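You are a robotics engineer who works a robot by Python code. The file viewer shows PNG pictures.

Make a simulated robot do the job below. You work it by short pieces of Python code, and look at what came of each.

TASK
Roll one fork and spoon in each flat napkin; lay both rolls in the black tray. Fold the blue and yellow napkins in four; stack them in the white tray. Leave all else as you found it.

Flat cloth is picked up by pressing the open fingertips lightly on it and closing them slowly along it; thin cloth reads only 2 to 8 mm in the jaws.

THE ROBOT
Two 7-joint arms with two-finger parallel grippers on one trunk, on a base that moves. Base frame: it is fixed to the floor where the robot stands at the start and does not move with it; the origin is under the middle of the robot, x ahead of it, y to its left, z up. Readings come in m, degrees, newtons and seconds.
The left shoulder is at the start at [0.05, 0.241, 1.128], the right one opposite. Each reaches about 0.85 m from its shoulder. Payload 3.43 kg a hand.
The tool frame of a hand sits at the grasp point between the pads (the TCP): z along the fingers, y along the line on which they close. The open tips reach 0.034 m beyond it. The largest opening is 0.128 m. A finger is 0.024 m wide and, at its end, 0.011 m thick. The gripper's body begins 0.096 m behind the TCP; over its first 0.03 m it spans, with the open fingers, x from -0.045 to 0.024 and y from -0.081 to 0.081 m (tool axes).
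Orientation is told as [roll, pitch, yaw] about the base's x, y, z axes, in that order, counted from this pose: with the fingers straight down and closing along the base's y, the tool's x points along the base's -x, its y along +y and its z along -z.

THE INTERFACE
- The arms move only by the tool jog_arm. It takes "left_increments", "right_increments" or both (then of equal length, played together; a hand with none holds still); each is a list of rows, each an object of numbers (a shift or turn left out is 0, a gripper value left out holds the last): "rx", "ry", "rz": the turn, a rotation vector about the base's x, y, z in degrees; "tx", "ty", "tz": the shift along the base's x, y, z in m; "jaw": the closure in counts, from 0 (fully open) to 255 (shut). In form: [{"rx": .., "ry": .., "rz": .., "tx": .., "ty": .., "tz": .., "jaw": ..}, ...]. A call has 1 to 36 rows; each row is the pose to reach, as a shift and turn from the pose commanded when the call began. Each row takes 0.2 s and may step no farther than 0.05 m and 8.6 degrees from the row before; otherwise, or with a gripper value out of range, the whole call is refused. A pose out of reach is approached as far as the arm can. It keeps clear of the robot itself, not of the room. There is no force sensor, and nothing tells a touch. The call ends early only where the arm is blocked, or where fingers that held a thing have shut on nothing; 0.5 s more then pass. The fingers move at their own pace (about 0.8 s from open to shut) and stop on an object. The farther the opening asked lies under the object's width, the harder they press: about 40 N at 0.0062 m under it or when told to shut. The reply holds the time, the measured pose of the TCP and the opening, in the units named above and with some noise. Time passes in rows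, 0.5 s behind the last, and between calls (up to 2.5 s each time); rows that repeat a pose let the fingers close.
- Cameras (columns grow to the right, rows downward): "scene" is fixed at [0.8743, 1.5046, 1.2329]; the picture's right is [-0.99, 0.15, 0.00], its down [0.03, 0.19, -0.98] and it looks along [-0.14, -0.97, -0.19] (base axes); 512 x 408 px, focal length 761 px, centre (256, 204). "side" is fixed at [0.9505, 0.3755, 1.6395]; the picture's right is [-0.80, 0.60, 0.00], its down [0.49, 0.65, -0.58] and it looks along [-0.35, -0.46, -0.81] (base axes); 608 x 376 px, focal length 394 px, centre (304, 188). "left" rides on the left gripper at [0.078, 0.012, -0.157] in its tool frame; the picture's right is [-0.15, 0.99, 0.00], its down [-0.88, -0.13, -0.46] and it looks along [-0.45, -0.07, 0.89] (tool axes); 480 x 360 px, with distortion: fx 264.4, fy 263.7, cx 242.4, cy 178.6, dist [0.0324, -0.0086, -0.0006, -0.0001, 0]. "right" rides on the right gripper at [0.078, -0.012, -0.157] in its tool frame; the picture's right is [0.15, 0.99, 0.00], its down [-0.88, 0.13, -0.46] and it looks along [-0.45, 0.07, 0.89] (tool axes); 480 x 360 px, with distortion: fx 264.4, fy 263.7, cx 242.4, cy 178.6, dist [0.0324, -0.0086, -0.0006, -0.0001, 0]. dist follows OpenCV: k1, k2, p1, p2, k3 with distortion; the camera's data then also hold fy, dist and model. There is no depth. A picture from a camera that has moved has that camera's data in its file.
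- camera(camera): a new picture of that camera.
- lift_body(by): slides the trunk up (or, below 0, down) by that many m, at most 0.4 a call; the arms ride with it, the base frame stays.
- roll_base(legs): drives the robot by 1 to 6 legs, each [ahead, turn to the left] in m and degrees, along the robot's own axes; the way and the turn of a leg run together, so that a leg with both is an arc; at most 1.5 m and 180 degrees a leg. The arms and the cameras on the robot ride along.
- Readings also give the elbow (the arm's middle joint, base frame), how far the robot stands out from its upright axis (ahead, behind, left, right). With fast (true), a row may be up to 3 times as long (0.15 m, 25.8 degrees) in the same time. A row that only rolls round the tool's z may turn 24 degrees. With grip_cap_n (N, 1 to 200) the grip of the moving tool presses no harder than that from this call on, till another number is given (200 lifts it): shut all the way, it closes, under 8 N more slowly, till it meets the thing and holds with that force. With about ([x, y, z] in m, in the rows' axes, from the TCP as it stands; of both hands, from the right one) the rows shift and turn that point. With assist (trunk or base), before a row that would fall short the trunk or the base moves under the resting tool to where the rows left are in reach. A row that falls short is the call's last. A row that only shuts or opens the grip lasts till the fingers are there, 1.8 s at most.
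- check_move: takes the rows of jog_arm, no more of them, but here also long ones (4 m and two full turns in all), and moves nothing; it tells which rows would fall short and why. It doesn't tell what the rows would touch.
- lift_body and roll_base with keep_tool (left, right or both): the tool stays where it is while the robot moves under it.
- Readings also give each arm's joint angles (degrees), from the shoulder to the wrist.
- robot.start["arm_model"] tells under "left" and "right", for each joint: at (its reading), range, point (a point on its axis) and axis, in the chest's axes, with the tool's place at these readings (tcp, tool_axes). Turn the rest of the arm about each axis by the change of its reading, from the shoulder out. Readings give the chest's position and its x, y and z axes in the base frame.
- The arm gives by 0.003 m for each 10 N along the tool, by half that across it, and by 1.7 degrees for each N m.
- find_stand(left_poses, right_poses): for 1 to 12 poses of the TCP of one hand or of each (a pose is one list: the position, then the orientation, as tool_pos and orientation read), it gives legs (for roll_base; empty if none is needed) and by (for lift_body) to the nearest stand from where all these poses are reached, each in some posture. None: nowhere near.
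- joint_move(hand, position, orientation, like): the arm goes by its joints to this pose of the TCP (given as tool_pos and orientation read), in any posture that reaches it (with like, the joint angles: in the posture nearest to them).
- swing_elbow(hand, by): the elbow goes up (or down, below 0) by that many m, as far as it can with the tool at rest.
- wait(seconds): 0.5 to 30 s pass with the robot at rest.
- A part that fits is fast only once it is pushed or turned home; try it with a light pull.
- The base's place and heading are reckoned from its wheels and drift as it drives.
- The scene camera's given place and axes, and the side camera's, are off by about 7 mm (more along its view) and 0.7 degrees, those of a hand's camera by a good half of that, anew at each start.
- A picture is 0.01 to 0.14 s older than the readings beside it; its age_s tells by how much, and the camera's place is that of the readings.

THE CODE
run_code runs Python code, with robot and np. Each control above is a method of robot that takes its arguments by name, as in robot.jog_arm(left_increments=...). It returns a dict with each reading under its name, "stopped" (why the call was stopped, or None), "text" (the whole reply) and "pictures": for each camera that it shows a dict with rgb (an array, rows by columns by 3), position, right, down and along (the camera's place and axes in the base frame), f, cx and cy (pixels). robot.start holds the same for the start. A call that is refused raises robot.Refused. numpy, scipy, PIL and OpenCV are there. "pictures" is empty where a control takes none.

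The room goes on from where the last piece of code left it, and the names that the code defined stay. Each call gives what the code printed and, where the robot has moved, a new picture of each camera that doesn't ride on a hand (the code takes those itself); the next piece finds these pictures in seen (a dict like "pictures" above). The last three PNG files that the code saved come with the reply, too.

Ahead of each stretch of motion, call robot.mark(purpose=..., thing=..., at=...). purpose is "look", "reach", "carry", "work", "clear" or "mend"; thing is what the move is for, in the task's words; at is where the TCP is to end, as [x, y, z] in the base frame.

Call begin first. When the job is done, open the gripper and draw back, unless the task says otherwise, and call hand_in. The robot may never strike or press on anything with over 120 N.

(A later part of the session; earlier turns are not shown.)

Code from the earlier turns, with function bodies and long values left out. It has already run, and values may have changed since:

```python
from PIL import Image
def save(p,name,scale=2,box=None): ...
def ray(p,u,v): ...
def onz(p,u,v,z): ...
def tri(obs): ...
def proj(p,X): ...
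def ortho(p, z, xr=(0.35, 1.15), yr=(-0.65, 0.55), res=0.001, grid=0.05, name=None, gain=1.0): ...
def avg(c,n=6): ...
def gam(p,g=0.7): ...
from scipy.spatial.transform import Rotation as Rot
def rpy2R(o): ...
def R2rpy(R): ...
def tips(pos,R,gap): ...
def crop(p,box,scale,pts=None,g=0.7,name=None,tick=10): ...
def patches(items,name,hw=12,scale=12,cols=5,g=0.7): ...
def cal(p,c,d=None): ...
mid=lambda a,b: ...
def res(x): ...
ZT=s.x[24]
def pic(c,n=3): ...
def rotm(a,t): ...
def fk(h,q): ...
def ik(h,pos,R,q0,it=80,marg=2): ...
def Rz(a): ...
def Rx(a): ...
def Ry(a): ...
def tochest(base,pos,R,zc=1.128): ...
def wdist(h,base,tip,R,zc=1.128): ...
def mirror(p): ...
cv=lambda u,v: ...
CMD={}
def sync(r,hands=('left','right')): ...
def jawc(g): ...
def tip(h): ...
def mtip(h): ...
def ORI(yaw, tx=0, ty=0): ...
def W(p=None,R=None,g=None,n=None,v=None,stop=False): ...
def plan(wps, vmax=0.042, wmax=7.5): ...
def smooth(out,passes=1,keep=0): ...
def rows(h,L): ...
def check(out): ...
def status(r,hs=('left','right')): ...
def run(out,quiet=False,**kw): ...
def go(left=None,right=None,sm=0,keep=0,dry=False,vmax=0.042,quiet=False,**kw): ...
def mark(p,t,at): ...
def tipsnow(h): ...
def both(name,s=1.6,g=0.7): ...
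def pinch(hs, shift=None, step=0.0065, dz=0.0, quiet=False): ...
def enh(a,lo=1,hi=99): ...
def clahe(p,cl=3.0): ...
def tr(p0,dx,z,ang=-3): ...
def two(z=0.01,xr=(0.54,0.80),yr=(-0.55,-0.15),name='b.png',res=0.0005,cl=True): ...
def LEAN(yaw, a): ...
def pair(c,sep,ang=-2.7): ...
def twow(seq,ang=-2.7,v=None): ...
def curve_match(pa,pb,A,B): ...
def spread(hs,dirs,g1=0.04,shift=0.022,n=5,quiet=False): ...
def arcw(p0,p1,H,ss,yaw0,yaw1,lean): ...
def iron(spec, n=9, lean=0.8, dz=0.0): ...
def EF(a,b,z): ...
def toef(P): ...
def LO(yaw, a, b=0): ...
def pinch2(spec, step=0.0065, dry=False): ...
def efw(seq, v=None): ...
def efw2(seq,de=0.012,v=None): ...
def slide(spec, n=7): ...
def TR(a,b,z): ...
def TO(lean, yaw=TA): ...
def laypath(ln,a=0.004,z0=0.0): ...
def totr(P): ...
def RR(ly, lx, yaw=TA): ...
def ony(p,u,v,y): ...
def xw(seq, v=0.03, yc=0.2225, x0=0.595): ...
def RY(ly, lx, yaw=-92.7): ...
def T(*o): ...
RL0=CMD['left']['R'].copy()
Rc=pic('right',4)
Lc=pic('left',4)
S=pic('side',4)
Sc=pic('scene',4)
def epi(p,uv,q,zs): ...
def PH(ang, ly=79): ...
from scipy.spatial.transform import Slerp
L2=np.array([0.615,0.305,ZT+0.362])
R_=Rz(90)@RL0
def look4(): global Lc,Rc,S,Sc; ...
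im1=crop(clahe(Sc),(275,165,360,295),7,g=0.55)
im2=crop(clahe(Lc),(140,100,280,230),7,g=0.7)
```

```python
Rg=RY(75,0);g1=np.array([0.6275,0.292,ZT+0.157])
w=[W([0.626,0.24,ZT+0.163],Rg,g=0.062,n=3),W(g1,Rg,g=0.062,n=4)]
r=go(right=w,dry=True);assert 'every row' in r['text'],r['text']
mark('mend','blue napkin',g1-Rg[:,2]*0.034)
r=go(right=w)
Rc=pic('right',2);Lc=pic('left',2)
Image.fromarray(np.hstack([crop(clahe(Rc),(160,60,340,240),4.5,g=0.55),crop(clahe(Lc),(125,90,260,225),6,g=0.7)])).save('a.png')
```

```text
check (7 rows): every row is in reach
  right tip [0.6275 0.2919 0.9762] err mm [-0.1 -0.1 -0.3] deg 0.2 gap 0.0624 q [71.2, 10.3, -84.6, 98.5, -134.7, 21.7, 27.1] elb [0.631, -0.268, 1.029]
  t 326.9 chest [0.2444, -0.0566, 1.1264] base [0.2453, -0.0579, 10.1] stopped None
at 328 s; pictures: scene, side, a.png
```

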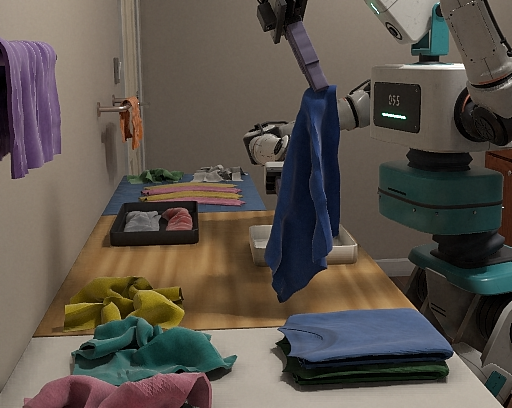

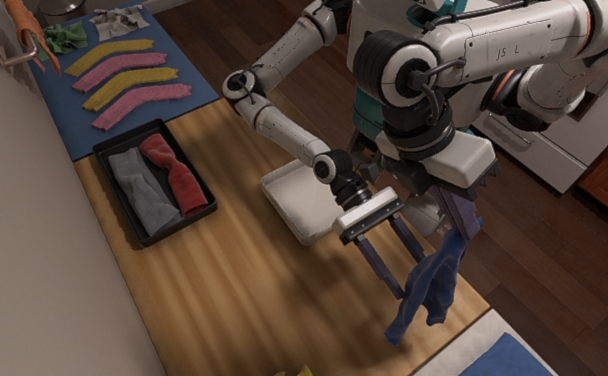

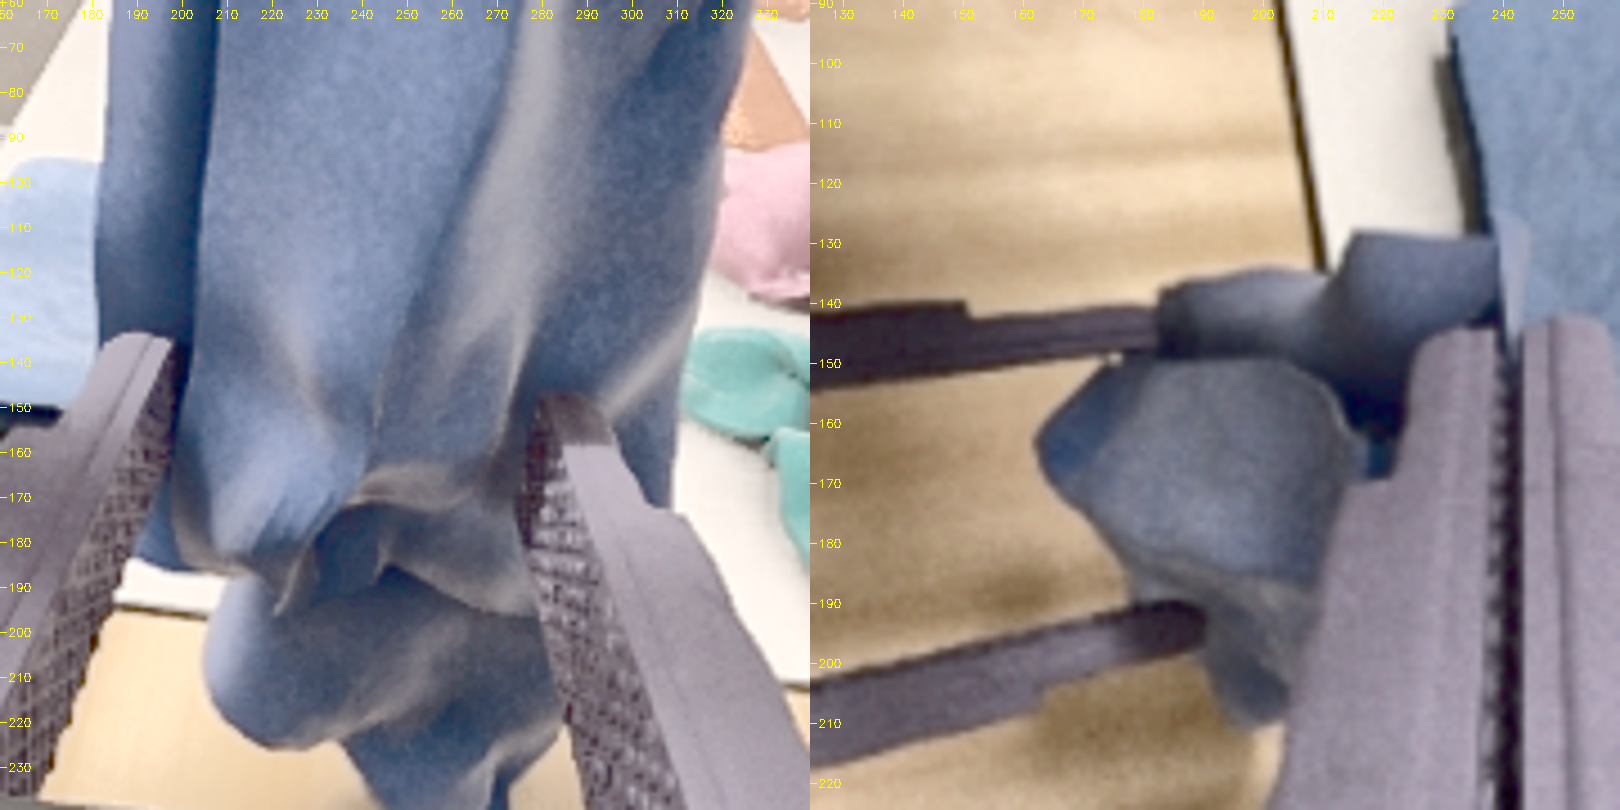

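```python
r=pinch2({'right':(np.array([0.0,0.002,0]),None)},step=0.012)
Rc=pic('right',2);Lc=pic('left',2)
Image.fromarray(np.hstack([crop(clahe(Rc),(160,60,340,240),4.5,g=0.55),crop(clahe(Lc),(125,90,260,225),6,g=0.7)])).save('a.png')
```

```text
right tip [0.6277 0.2936 0.9763] err mm [ 0.1 -0.4 -0.2] deg 0.2 gap 0.0021 q [71.1, 10.0, -84.6, 98.2, -134.7, 21.7, 27.0] elb [0.631, -0.267, 1.028]
  t 330.5 chest [0.2444, -0.0567, 1.1264] base [0.2453, -0.0579, 10.1] stopped None
at 331 s; pictures: scene, side, a.png
```

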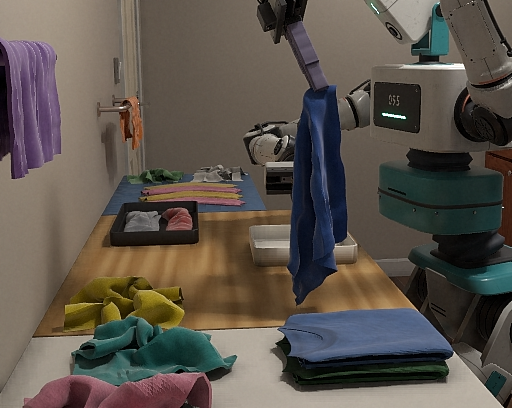

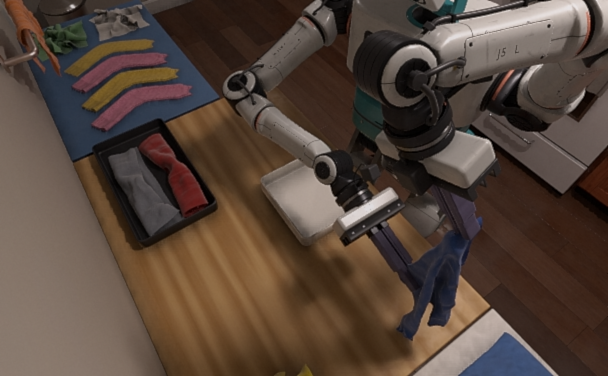

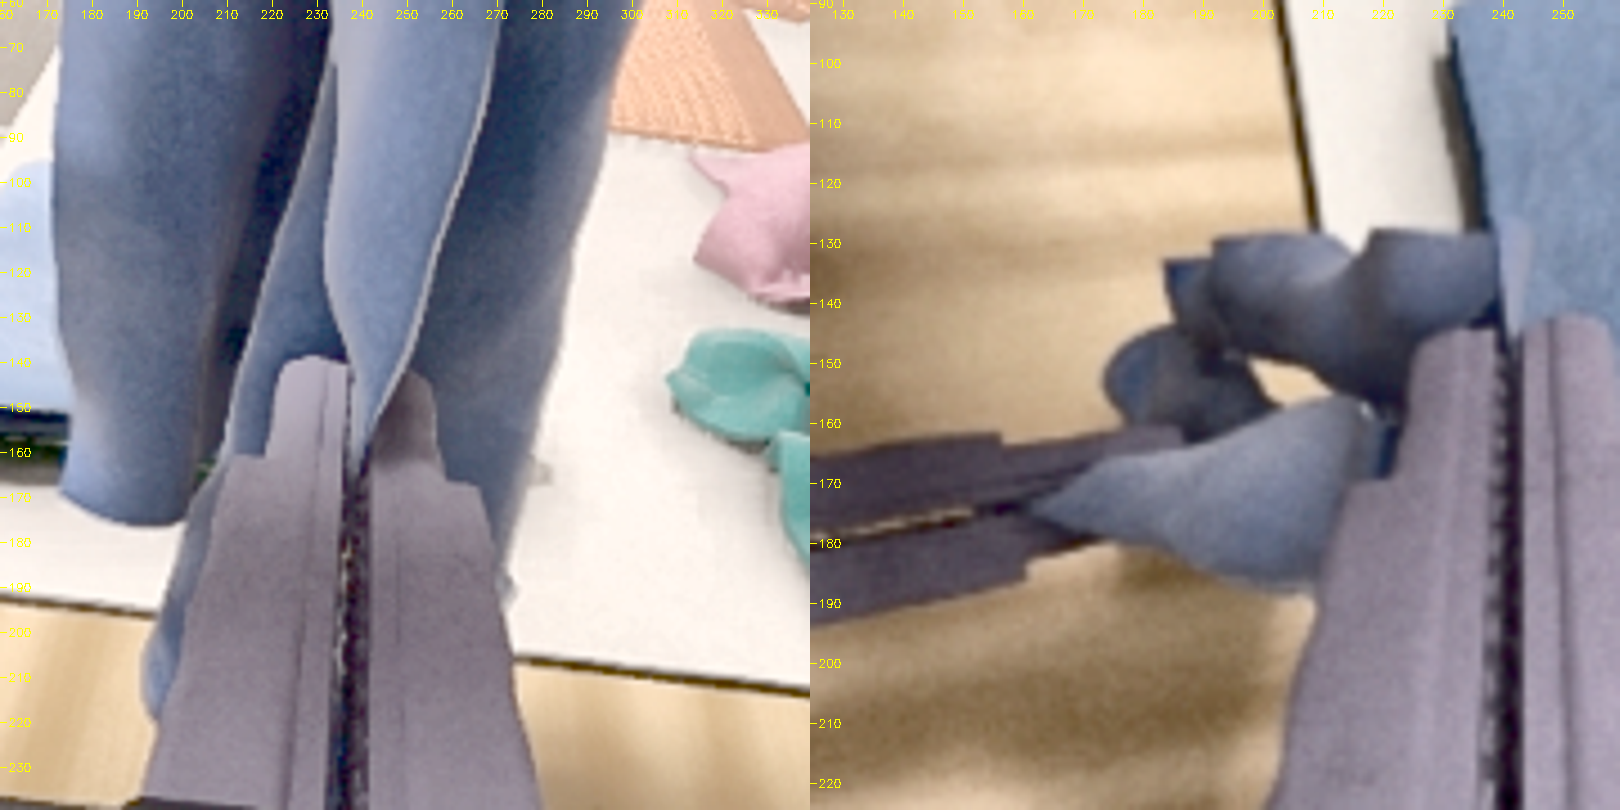

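```python
L0=tip('left').copy();L1=np.array([0.575,0.33,ZT+0.265]);d0=tip('right')-L0
sl=Slerp([0,1],Rot.from_matrix([CMD['left']['R'],RY(0,19)]));wl=[];wr=[]
for s in (0.2,0.4,0.6,0.8,1):
    pl=L0+(L1-L0)*np.array([s,s,s*s]);th=np.radians(87*(1-s));rr=0.202+0.006*s
    pr=pl+np.array([0.012*(1-s)-0.01*s,-rr*np.cos(th),-rr*np.sin(th)])
    wl.append(W(pl,sl(s).as_matrix(),v=0.035));wr.append(W(pr,RY(75*(1-s),19*s),v=0.035))
r=go(left=wl,right=wr,dry=True);assert 'every row' in r['text'],r['text']
mark('mend','blue napkin',wr[-1]['p']-wr[-1]['R'][:,2]*0.034)
r=go(left=wl,right=wr,sm=1)
S=pic('side',4);Sc=pic('scene',4);Lc,Rc=both('a.png',g=0.8)
crop(Sc,(265,110,405,320),4.8,name='b.png',g=0.55)
crop(S,(330,140,520,340),5,name='c.png',g=0.55);
```

```text
check (15 rows): every row is in reach
  left tip [0.5754 0.3289 1.0841] err mm [ 0.5 -1.  -0.3] deg 0.3 gap 0.0018 q [149.3, 72.5, -112.6, 118.1, 110.5, -96.5, -57.5] elb [0.261, 0.486, 1.218]
  right tip [0.5647 0.121  1.0845] err mm [-0.3 -0.9  0. ] deg 0.2 gap 0.0021 q [126.9, -10.9, -82.0, 84.0, -72.2, 99.5, 19.4] elb [0.558, -0.166, 1.31]
  t 334.4 chest [0.2446, -0.0568, 1.127] base [0.2453, -0.0579, 10.1] stopped None
at 337 s; pictures: scene, side, a.png, b.png, c.png
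```

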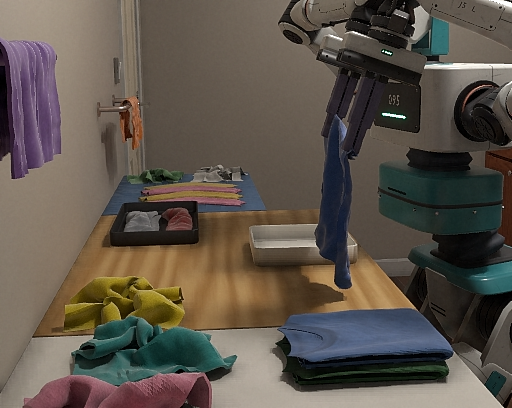

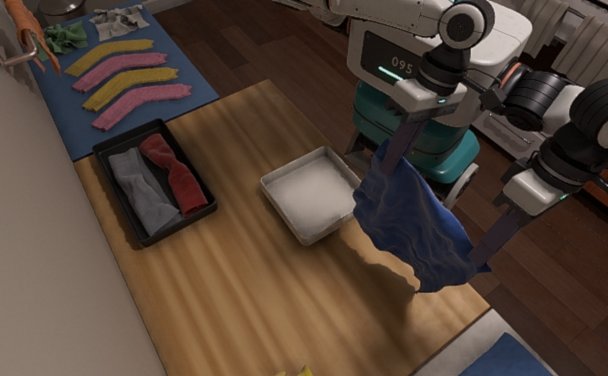

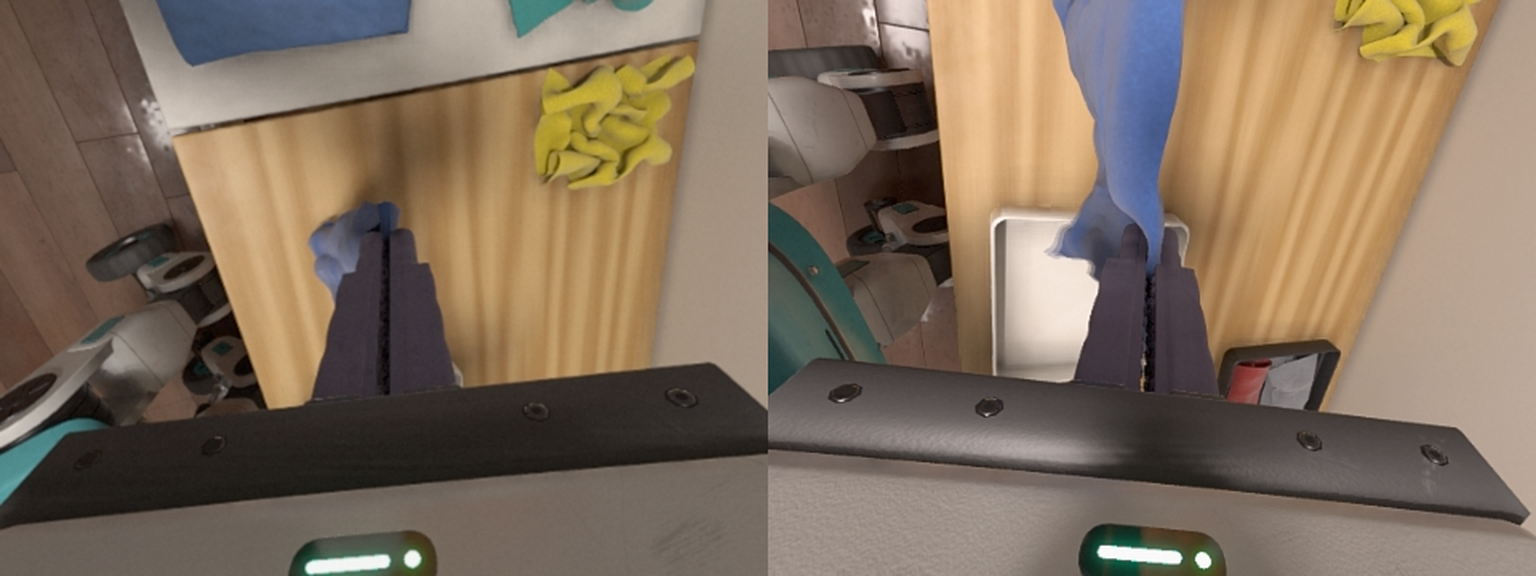

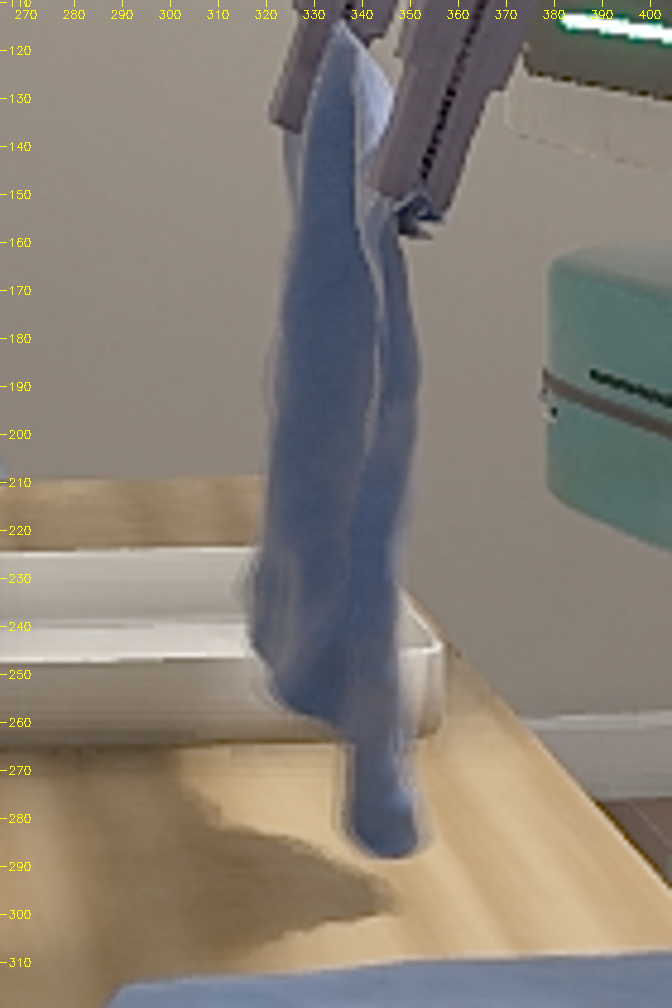

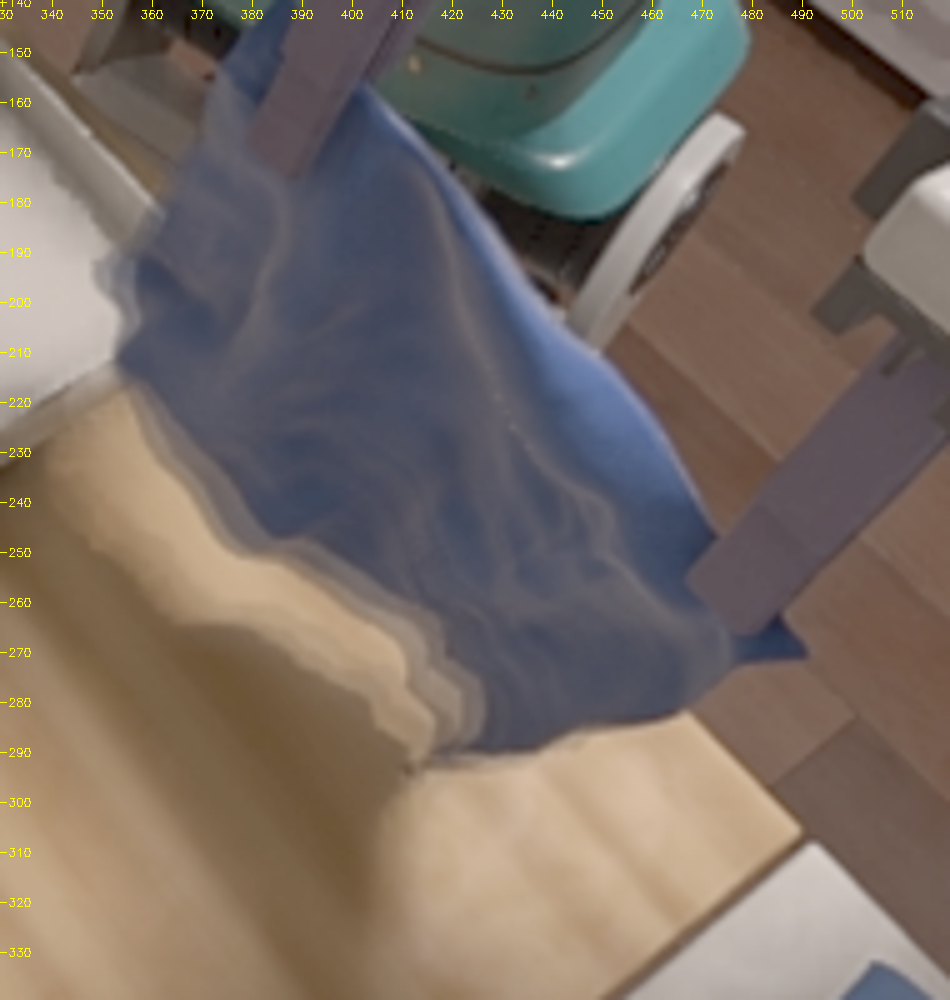

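```python
look4()
crop(clahe(S),(335,115,505,305),5.2,name='a.png',g=0.55)
im1=crop(clahe(Sc),(305,105,375,300),5,g=0.55);im2=crop(clahe(Rc),(150,0,300,195),5,g=0.7)
Image.fromarray(np.hstack([im1,im2])).save('b.png')
crop(clahe(Lc),(170,110,270,200),8,g=0.7,name='c.png');
```

```text
at 337 s; pictures: a.png, b.png, c.png
```

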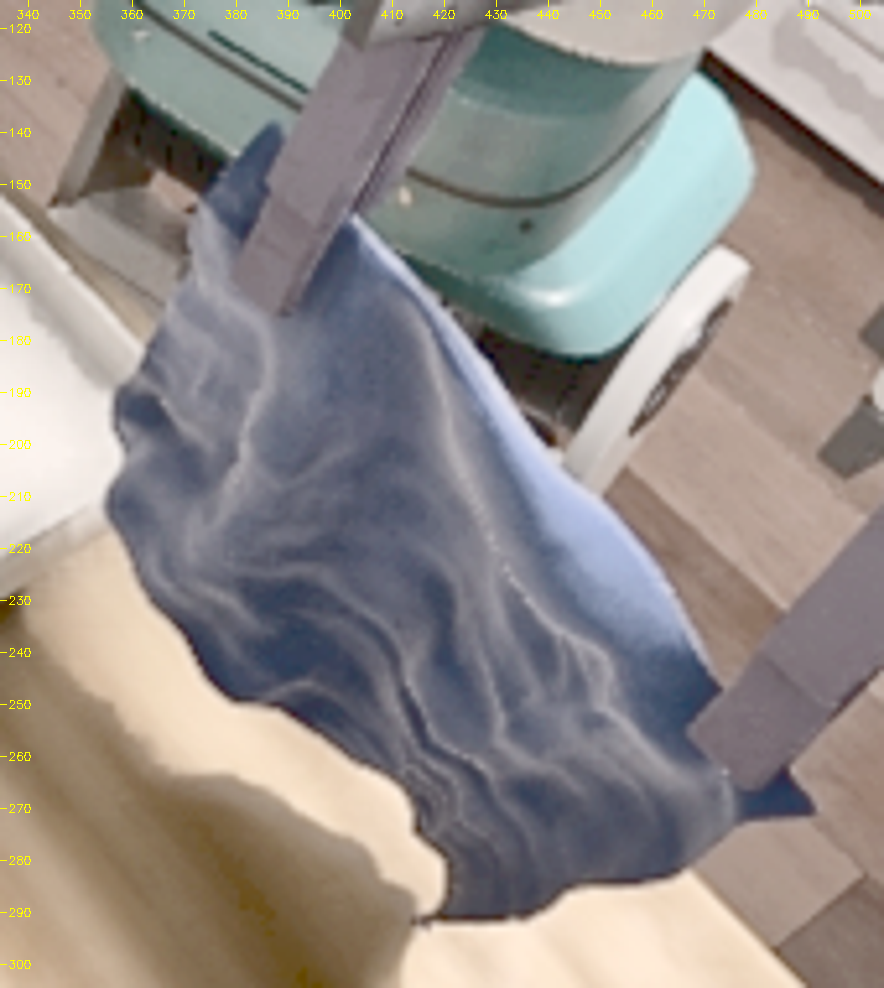

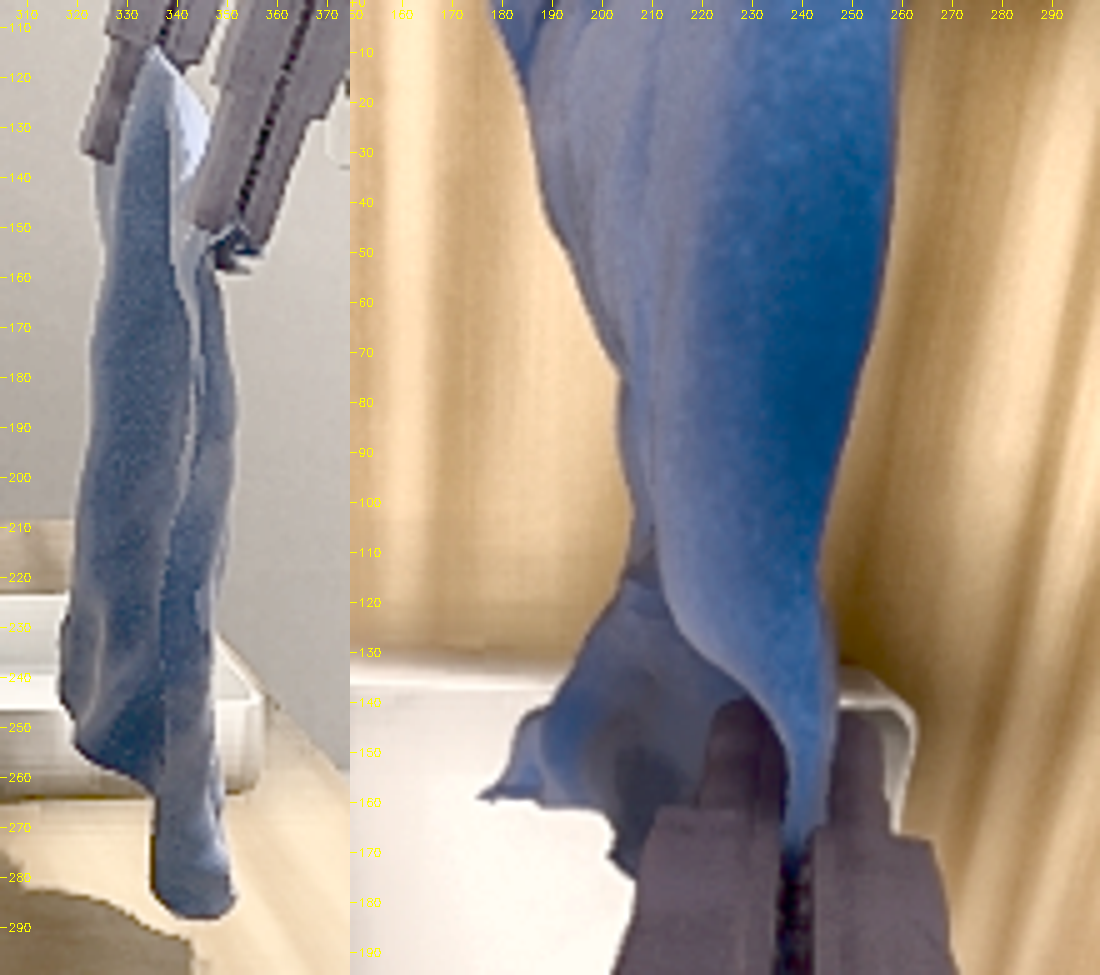

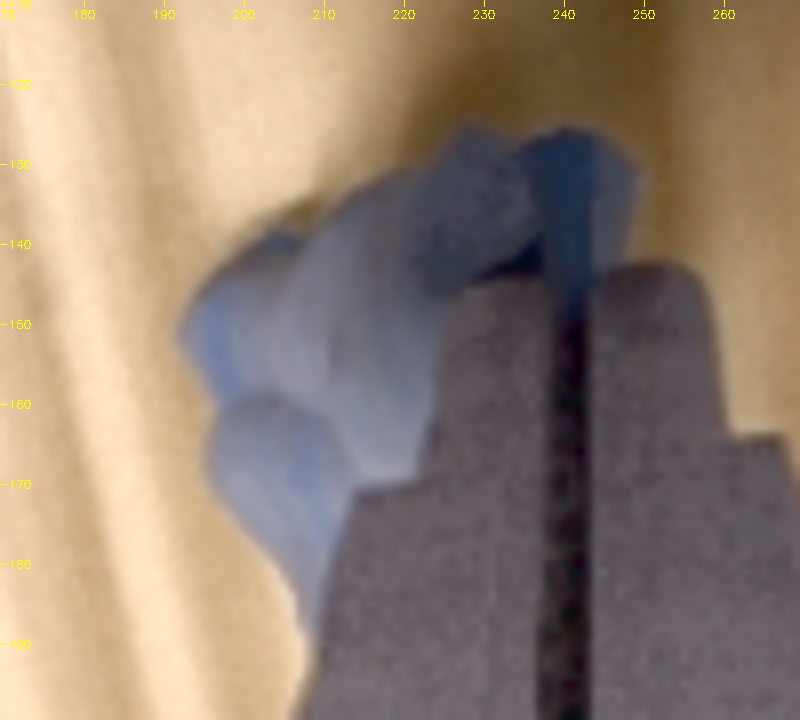

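```python
def xw2(seq,sep=0.209,yl=0.349,x0=0.575,v=0.03):
    # (x of the left tips, z of the left tips, lean toward the robot, dx of the right, dz of the right)
    wl=[];wr=[]
    for x,z,ln,dx,dz in seq:
        a=np.array([x,yl-(x-x0)*0.047,ZT+z]);b=a-np.array([0.047,0.999,0])*sep+[dx,0,dz]
        wl.append(W(a,ORI(-92.7,-ln),v=v));wr.append(W(b,ORI(-92.7,-ln),v=v))
    return wl,wr
seq1=[(0.535,0.252,16,0,-0.015)]
seq2=[(0.56,0.232,14,0,-0.018),(0.605,0.214,12,0,-0.018),(0.648,0.192,11,0.002,-0.018),(0.69,0.158,10,0.003,-0.018),(0.728,0.12,10,0.003,-0.018),(0.755,0.09,10,0.002,-0.016)]
a1,b1=xw2(seq1,v=0.012);a2,b2=xw2(seq2,v=0.024)
r=go(left=a1+a2,right=b1+b2,dry=True);assert 'every row' in r['text'],r['text']
mark('work','blue napkin',a2[-1]['p']+[0,0,0.034])
r=go(left=a1+a2,right=b1+b2,sm=1)
S=pic('side',4);Sc=pic('scene',4);Lc,Rc=both('a.png',g=0.8)
crop(Sc,(195,195,385,325),7,name='b.png',g=0.55)
two(0.001,xr=(0.50,0.82),yr=(0.03,0.41),name='c.png',res=0.0005)
```

```text
check (21 rows): right hand would fall short: row 4, 5, 6 (row 4: the arm would meet the robot's body; short by 0.01 m and 1.0 degrees; another posture of the arm reaches the last pose; with assist the robot looks for a place from which the rows are in reach)
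Traceback (most recent call last):
  File "code134", line 11, in <module>
    r=go(left=a1+a2,right=b1+b2,dry=True);assert 'every row' in r['text'],r['text']
                                                 ^^^^^^^^^^^^^^^^^^^^^^^^
AssertionError: right hand would fall short: row 4, 5, 6 (row 4: the arm would meet the robot's body; short by 0.01 m and 1.0 degrees; another posture of the arm reaches the last pose; with assist the robot looks for a place from which the rows are in reach)
at 337 s; pictures: scene, side
```

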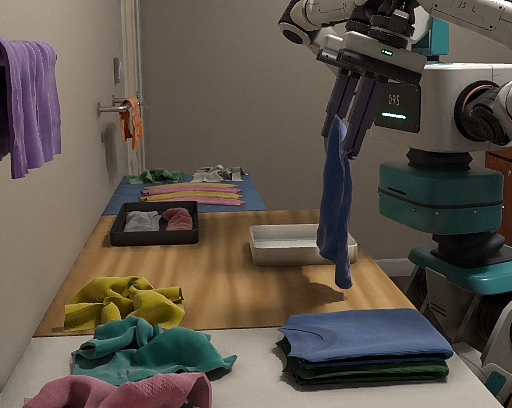

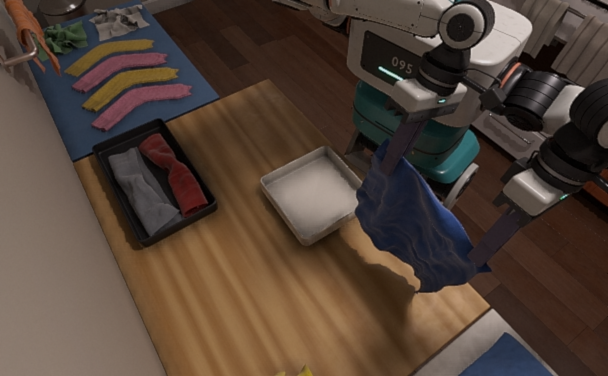

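```python
seq1=[(0.556,0.248,11,0,-0.016)]
seq2=[(0.58,0.231,10,0,-0.018),(0.618,0.214,10,0,-0.018),(0.656,0.192,10,0.002,-0.018),(0.696,0.158,10,0.003,-0.018),(0.733,0.12,10,0.003,-0.018),(0.76,0.09,11,0.002,-0.016)]
a1,b1=xw2(seq1,v=0.012);a2,b2=xw2(seq2,v=0.024)
r=go(left=a1+a2,right=b1+b2,dry=True);assert 'every row' in r['text'],r['text']
mark('work','blue napkin',a2[-1]['p']+[0,0,0.034])
r=go(left=a1+a2,right=b1+b2,sm=1)
S=pic('side',4);Sc=pic('scene',4);Lc,Rc=both('a.png',g=0.8)
crop(Sc,(195,195,385,325),7,name='b.png',g=0.55)
two(0.001,xr=(0.50,0.82),yr=(0.03,0.41),name='c.png',res=0.0005)
```

```text
check (18 rows): every row is in reach
  left tip [0.7602 0.3403 0.9093] err mm [ 0.2  0.1 -0.1] deg 0.2 gap 0.0018 q [114.8, 45.0, -119.7, 82.5, 104.8, -71.0, -70.3] elb [0.425, 0.4311, 1.214]
  right tip [0.7522 0.1306 0.893 ] err mm [ 0.  -0.9 -0.4] deg 0.1 gap 0.0021 q [100.4, -10.6, -100.1, 57.8, -85.7, 83.0, -9.1] elb [0.615, -0.157, 1.177]
  t 341.4 chest [0.2442, -0.0567, 1.1258] base [0.2453, -0.0579, 10.1] stopped None
at 342 s; pictures: scene, side, a.png, b.png, c.png
```

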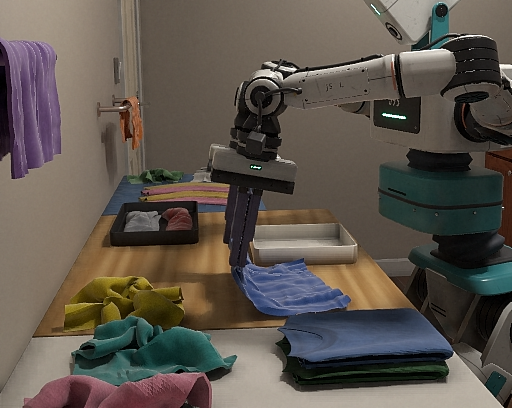

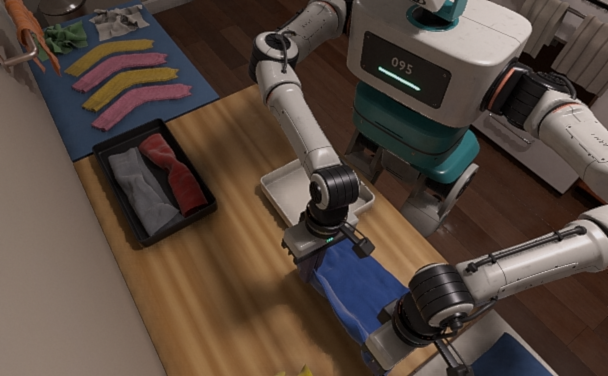

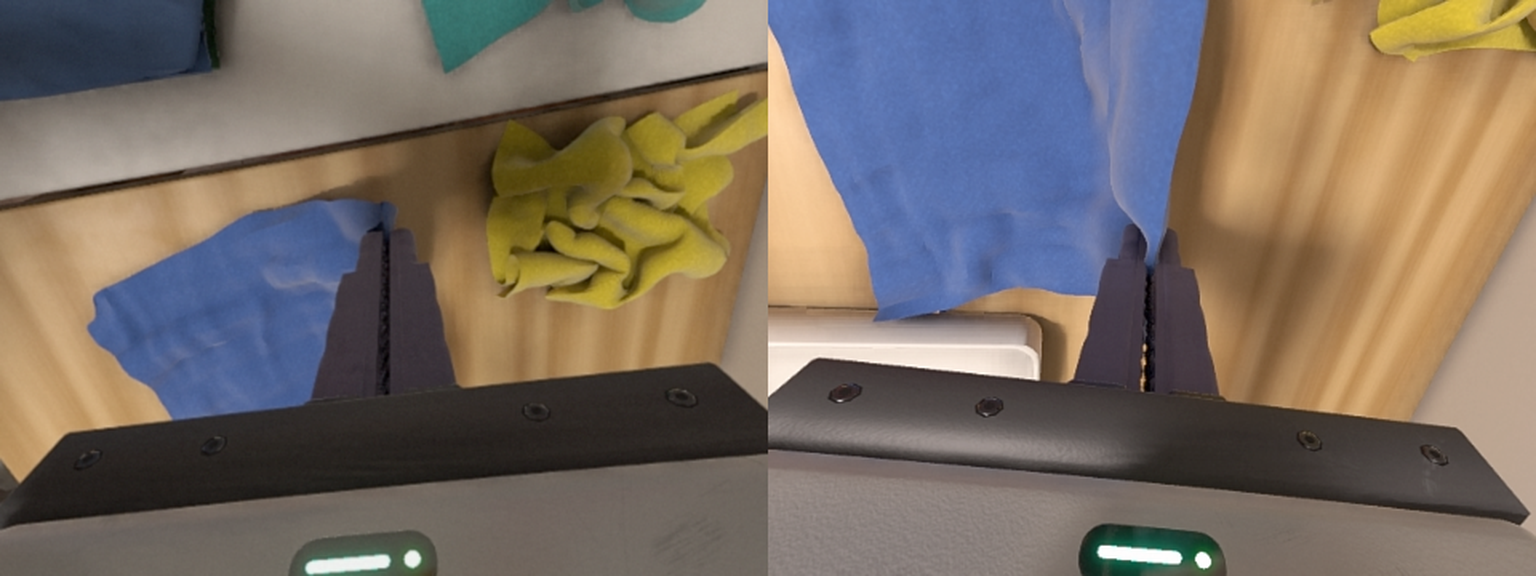

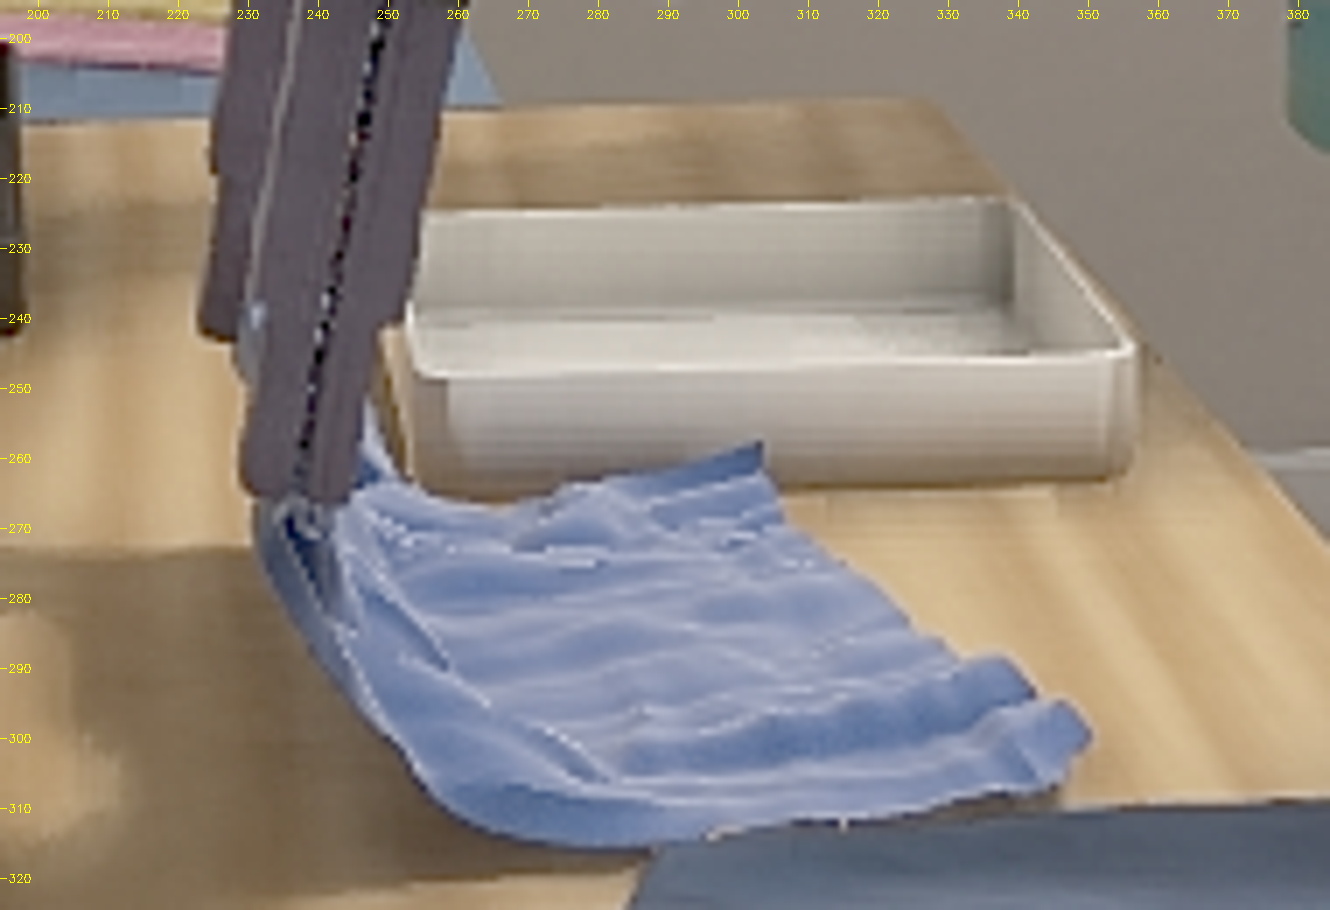

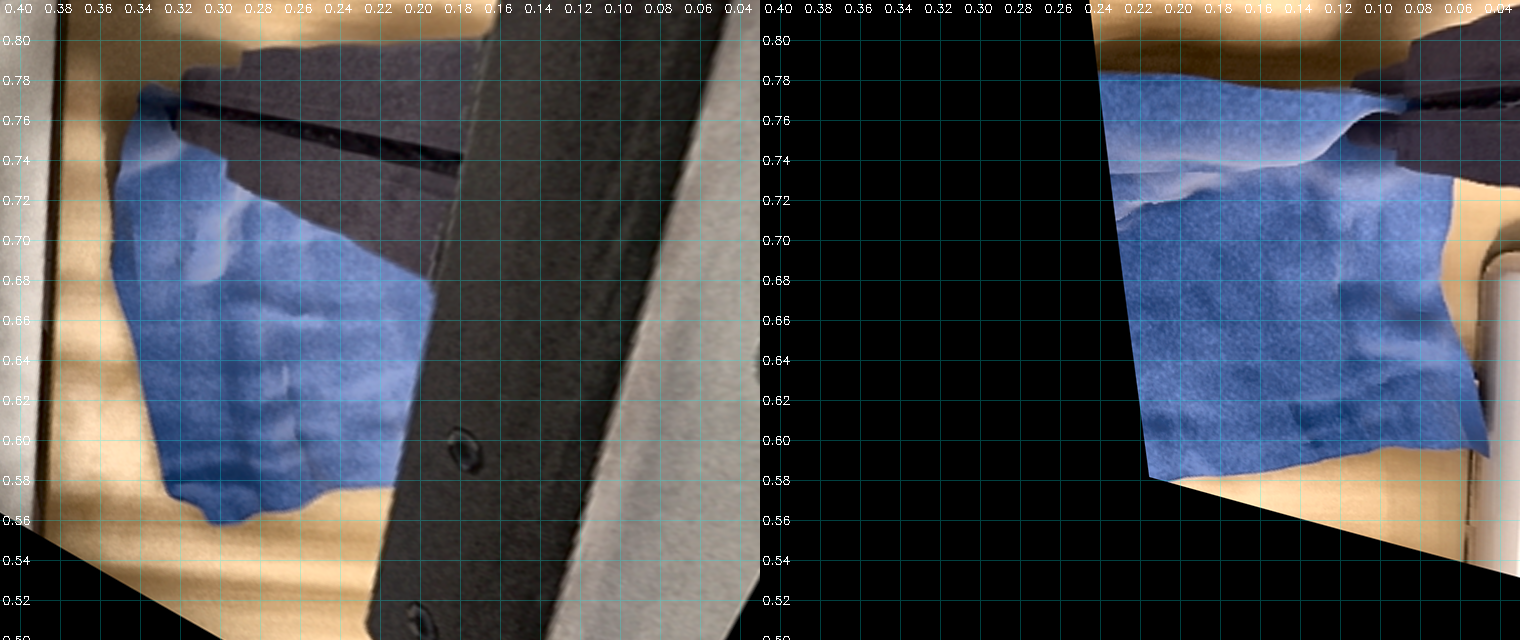

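```python
look4()
crop(clahe(Lc),(40,140,160,270),8,name='a.png',g=0.7)
crop(clahe(Sc),(290,250,365,320),14,name='b.png',g=0.6)
crop(clahe(S),(290,225,430,370),7,name='c.png',g=0.6);
```

```text
at 342 s; pictures: a.png, b.png, c.png
```

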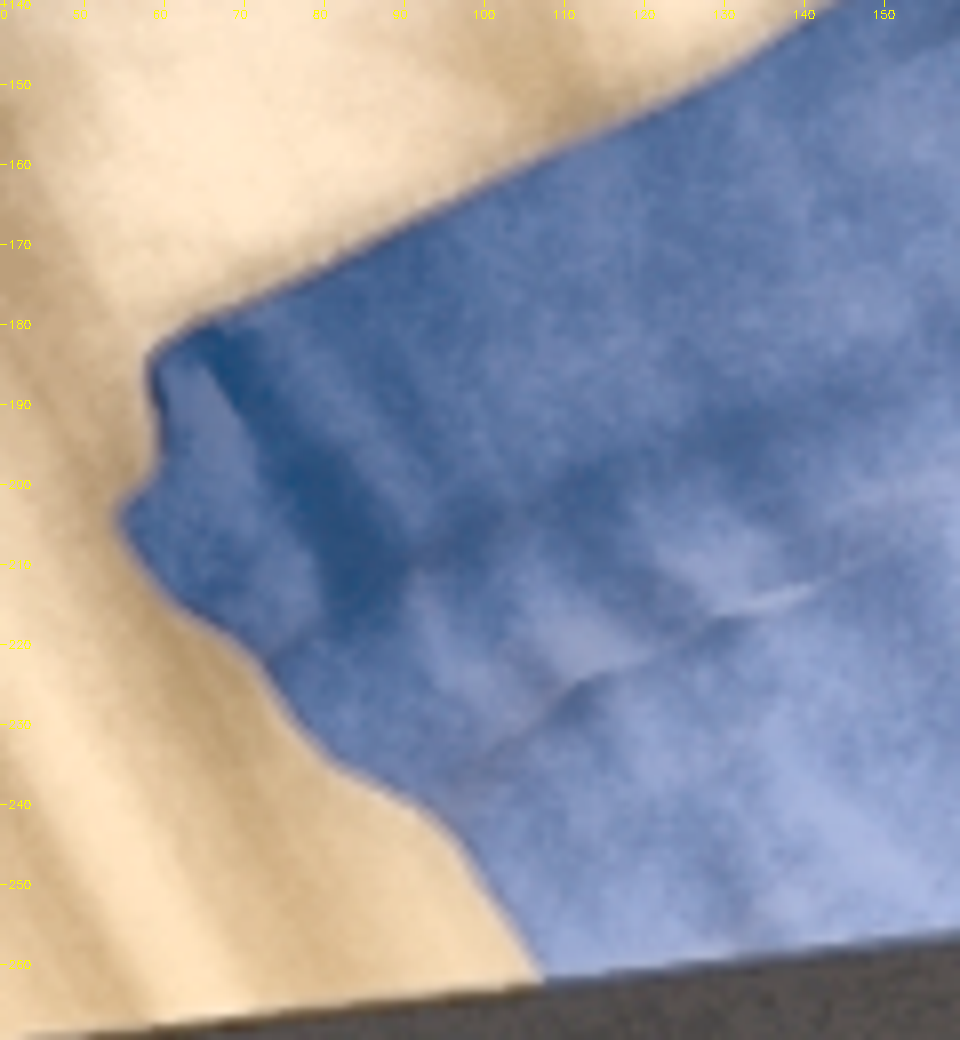

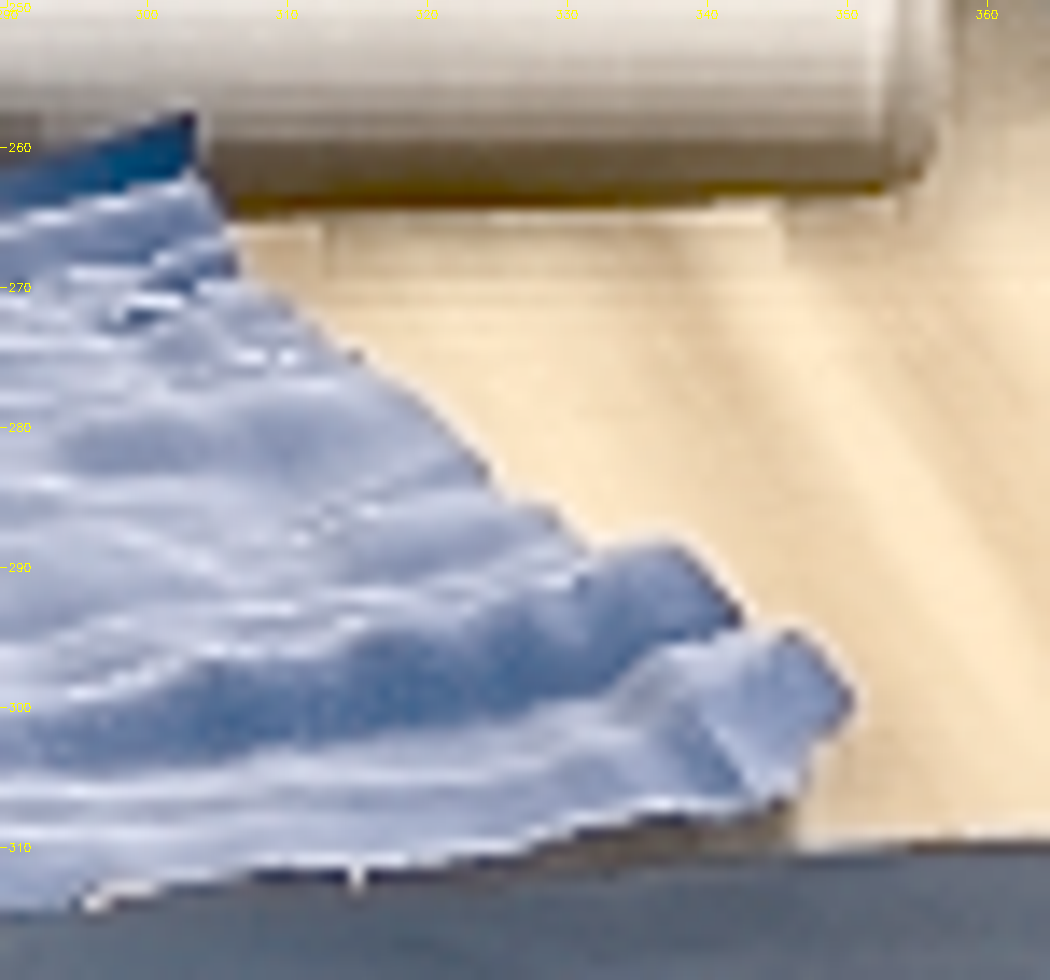

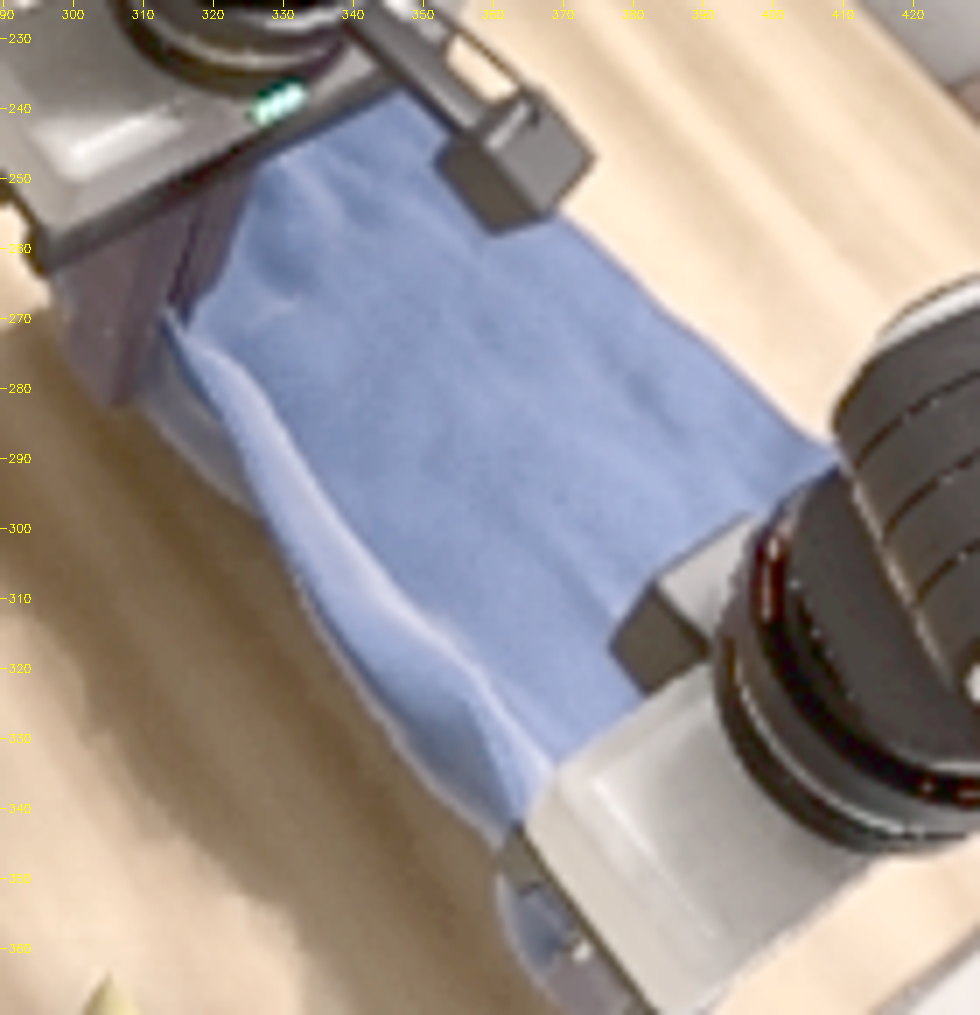

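```python
PL=[(0.735,0.337,0.085),(0.695,0.331,0.079),(0.658,0.325,0.06),(0.632,0.321,0.035)]
PR=[(0.742,0.129,0.069),(0.722,0.126,0.064),(0.698,0.122,0.049),(0.679,0.119,0.029)]
ln=[9,6,3,0];yw=[-91,-88,-86,-84]
wl=[W([p[0],p[1],ZT+p[2]],ORI(y,-l),v=0.02) for p,l,y in zip(PL,ln,yw)];wr=[W([p[0],p[1],ZT+p[2]],ORI(y,-l),v=0.02) for p,l,y in zip(PR,ln,yw)]
r=go(left=wl,right=wr,dry=True);assert 'every row' in r['text'],r['text']
mark('work','blue napkin',np.array(wl[-1]['p'])+[0,0,0.034])
r=go(left=wl,right=wr,sm=1)
S=pic('side',4);Sc=pic('scene',4);Lc,Rc=both('a.png',g=0.8)
crop(Sc,(225,225,375,325),9,name='b.png',g=0.55)
two(0.001,xr=(0.52,0.78),yr=(0.02,0.40),name='c.png',res=0.0005)
```

```text
check (10 rows): every row is in reach
  left tip [0.6318 0.3205 0.8545] err mm [-0.1 -0.5  0.1] deg 0.3 gap 0.0018 q [115.3, 55.9, -123.1, 104.8, 100.9, -75.6, -50.9] elb [0.379, 0.464, 1.197]
  right tip [0.6789 0.1182 0.8485] err mm [-0.1 -0.8  0.1] deg 0.1 gap 0.0021 q [95.2, -6.8, -98.9, 67.6, -81.5, 83.2, -12.3] elb [0.626, -0.176, 1.151]
  t 344.2 chest [0.2444, -0.0566, 1.1263] base [0.2453, -0.0579, 10.1] stopped None
at 344 s; pictures: scene, side, a.png, b.png, c.png
```

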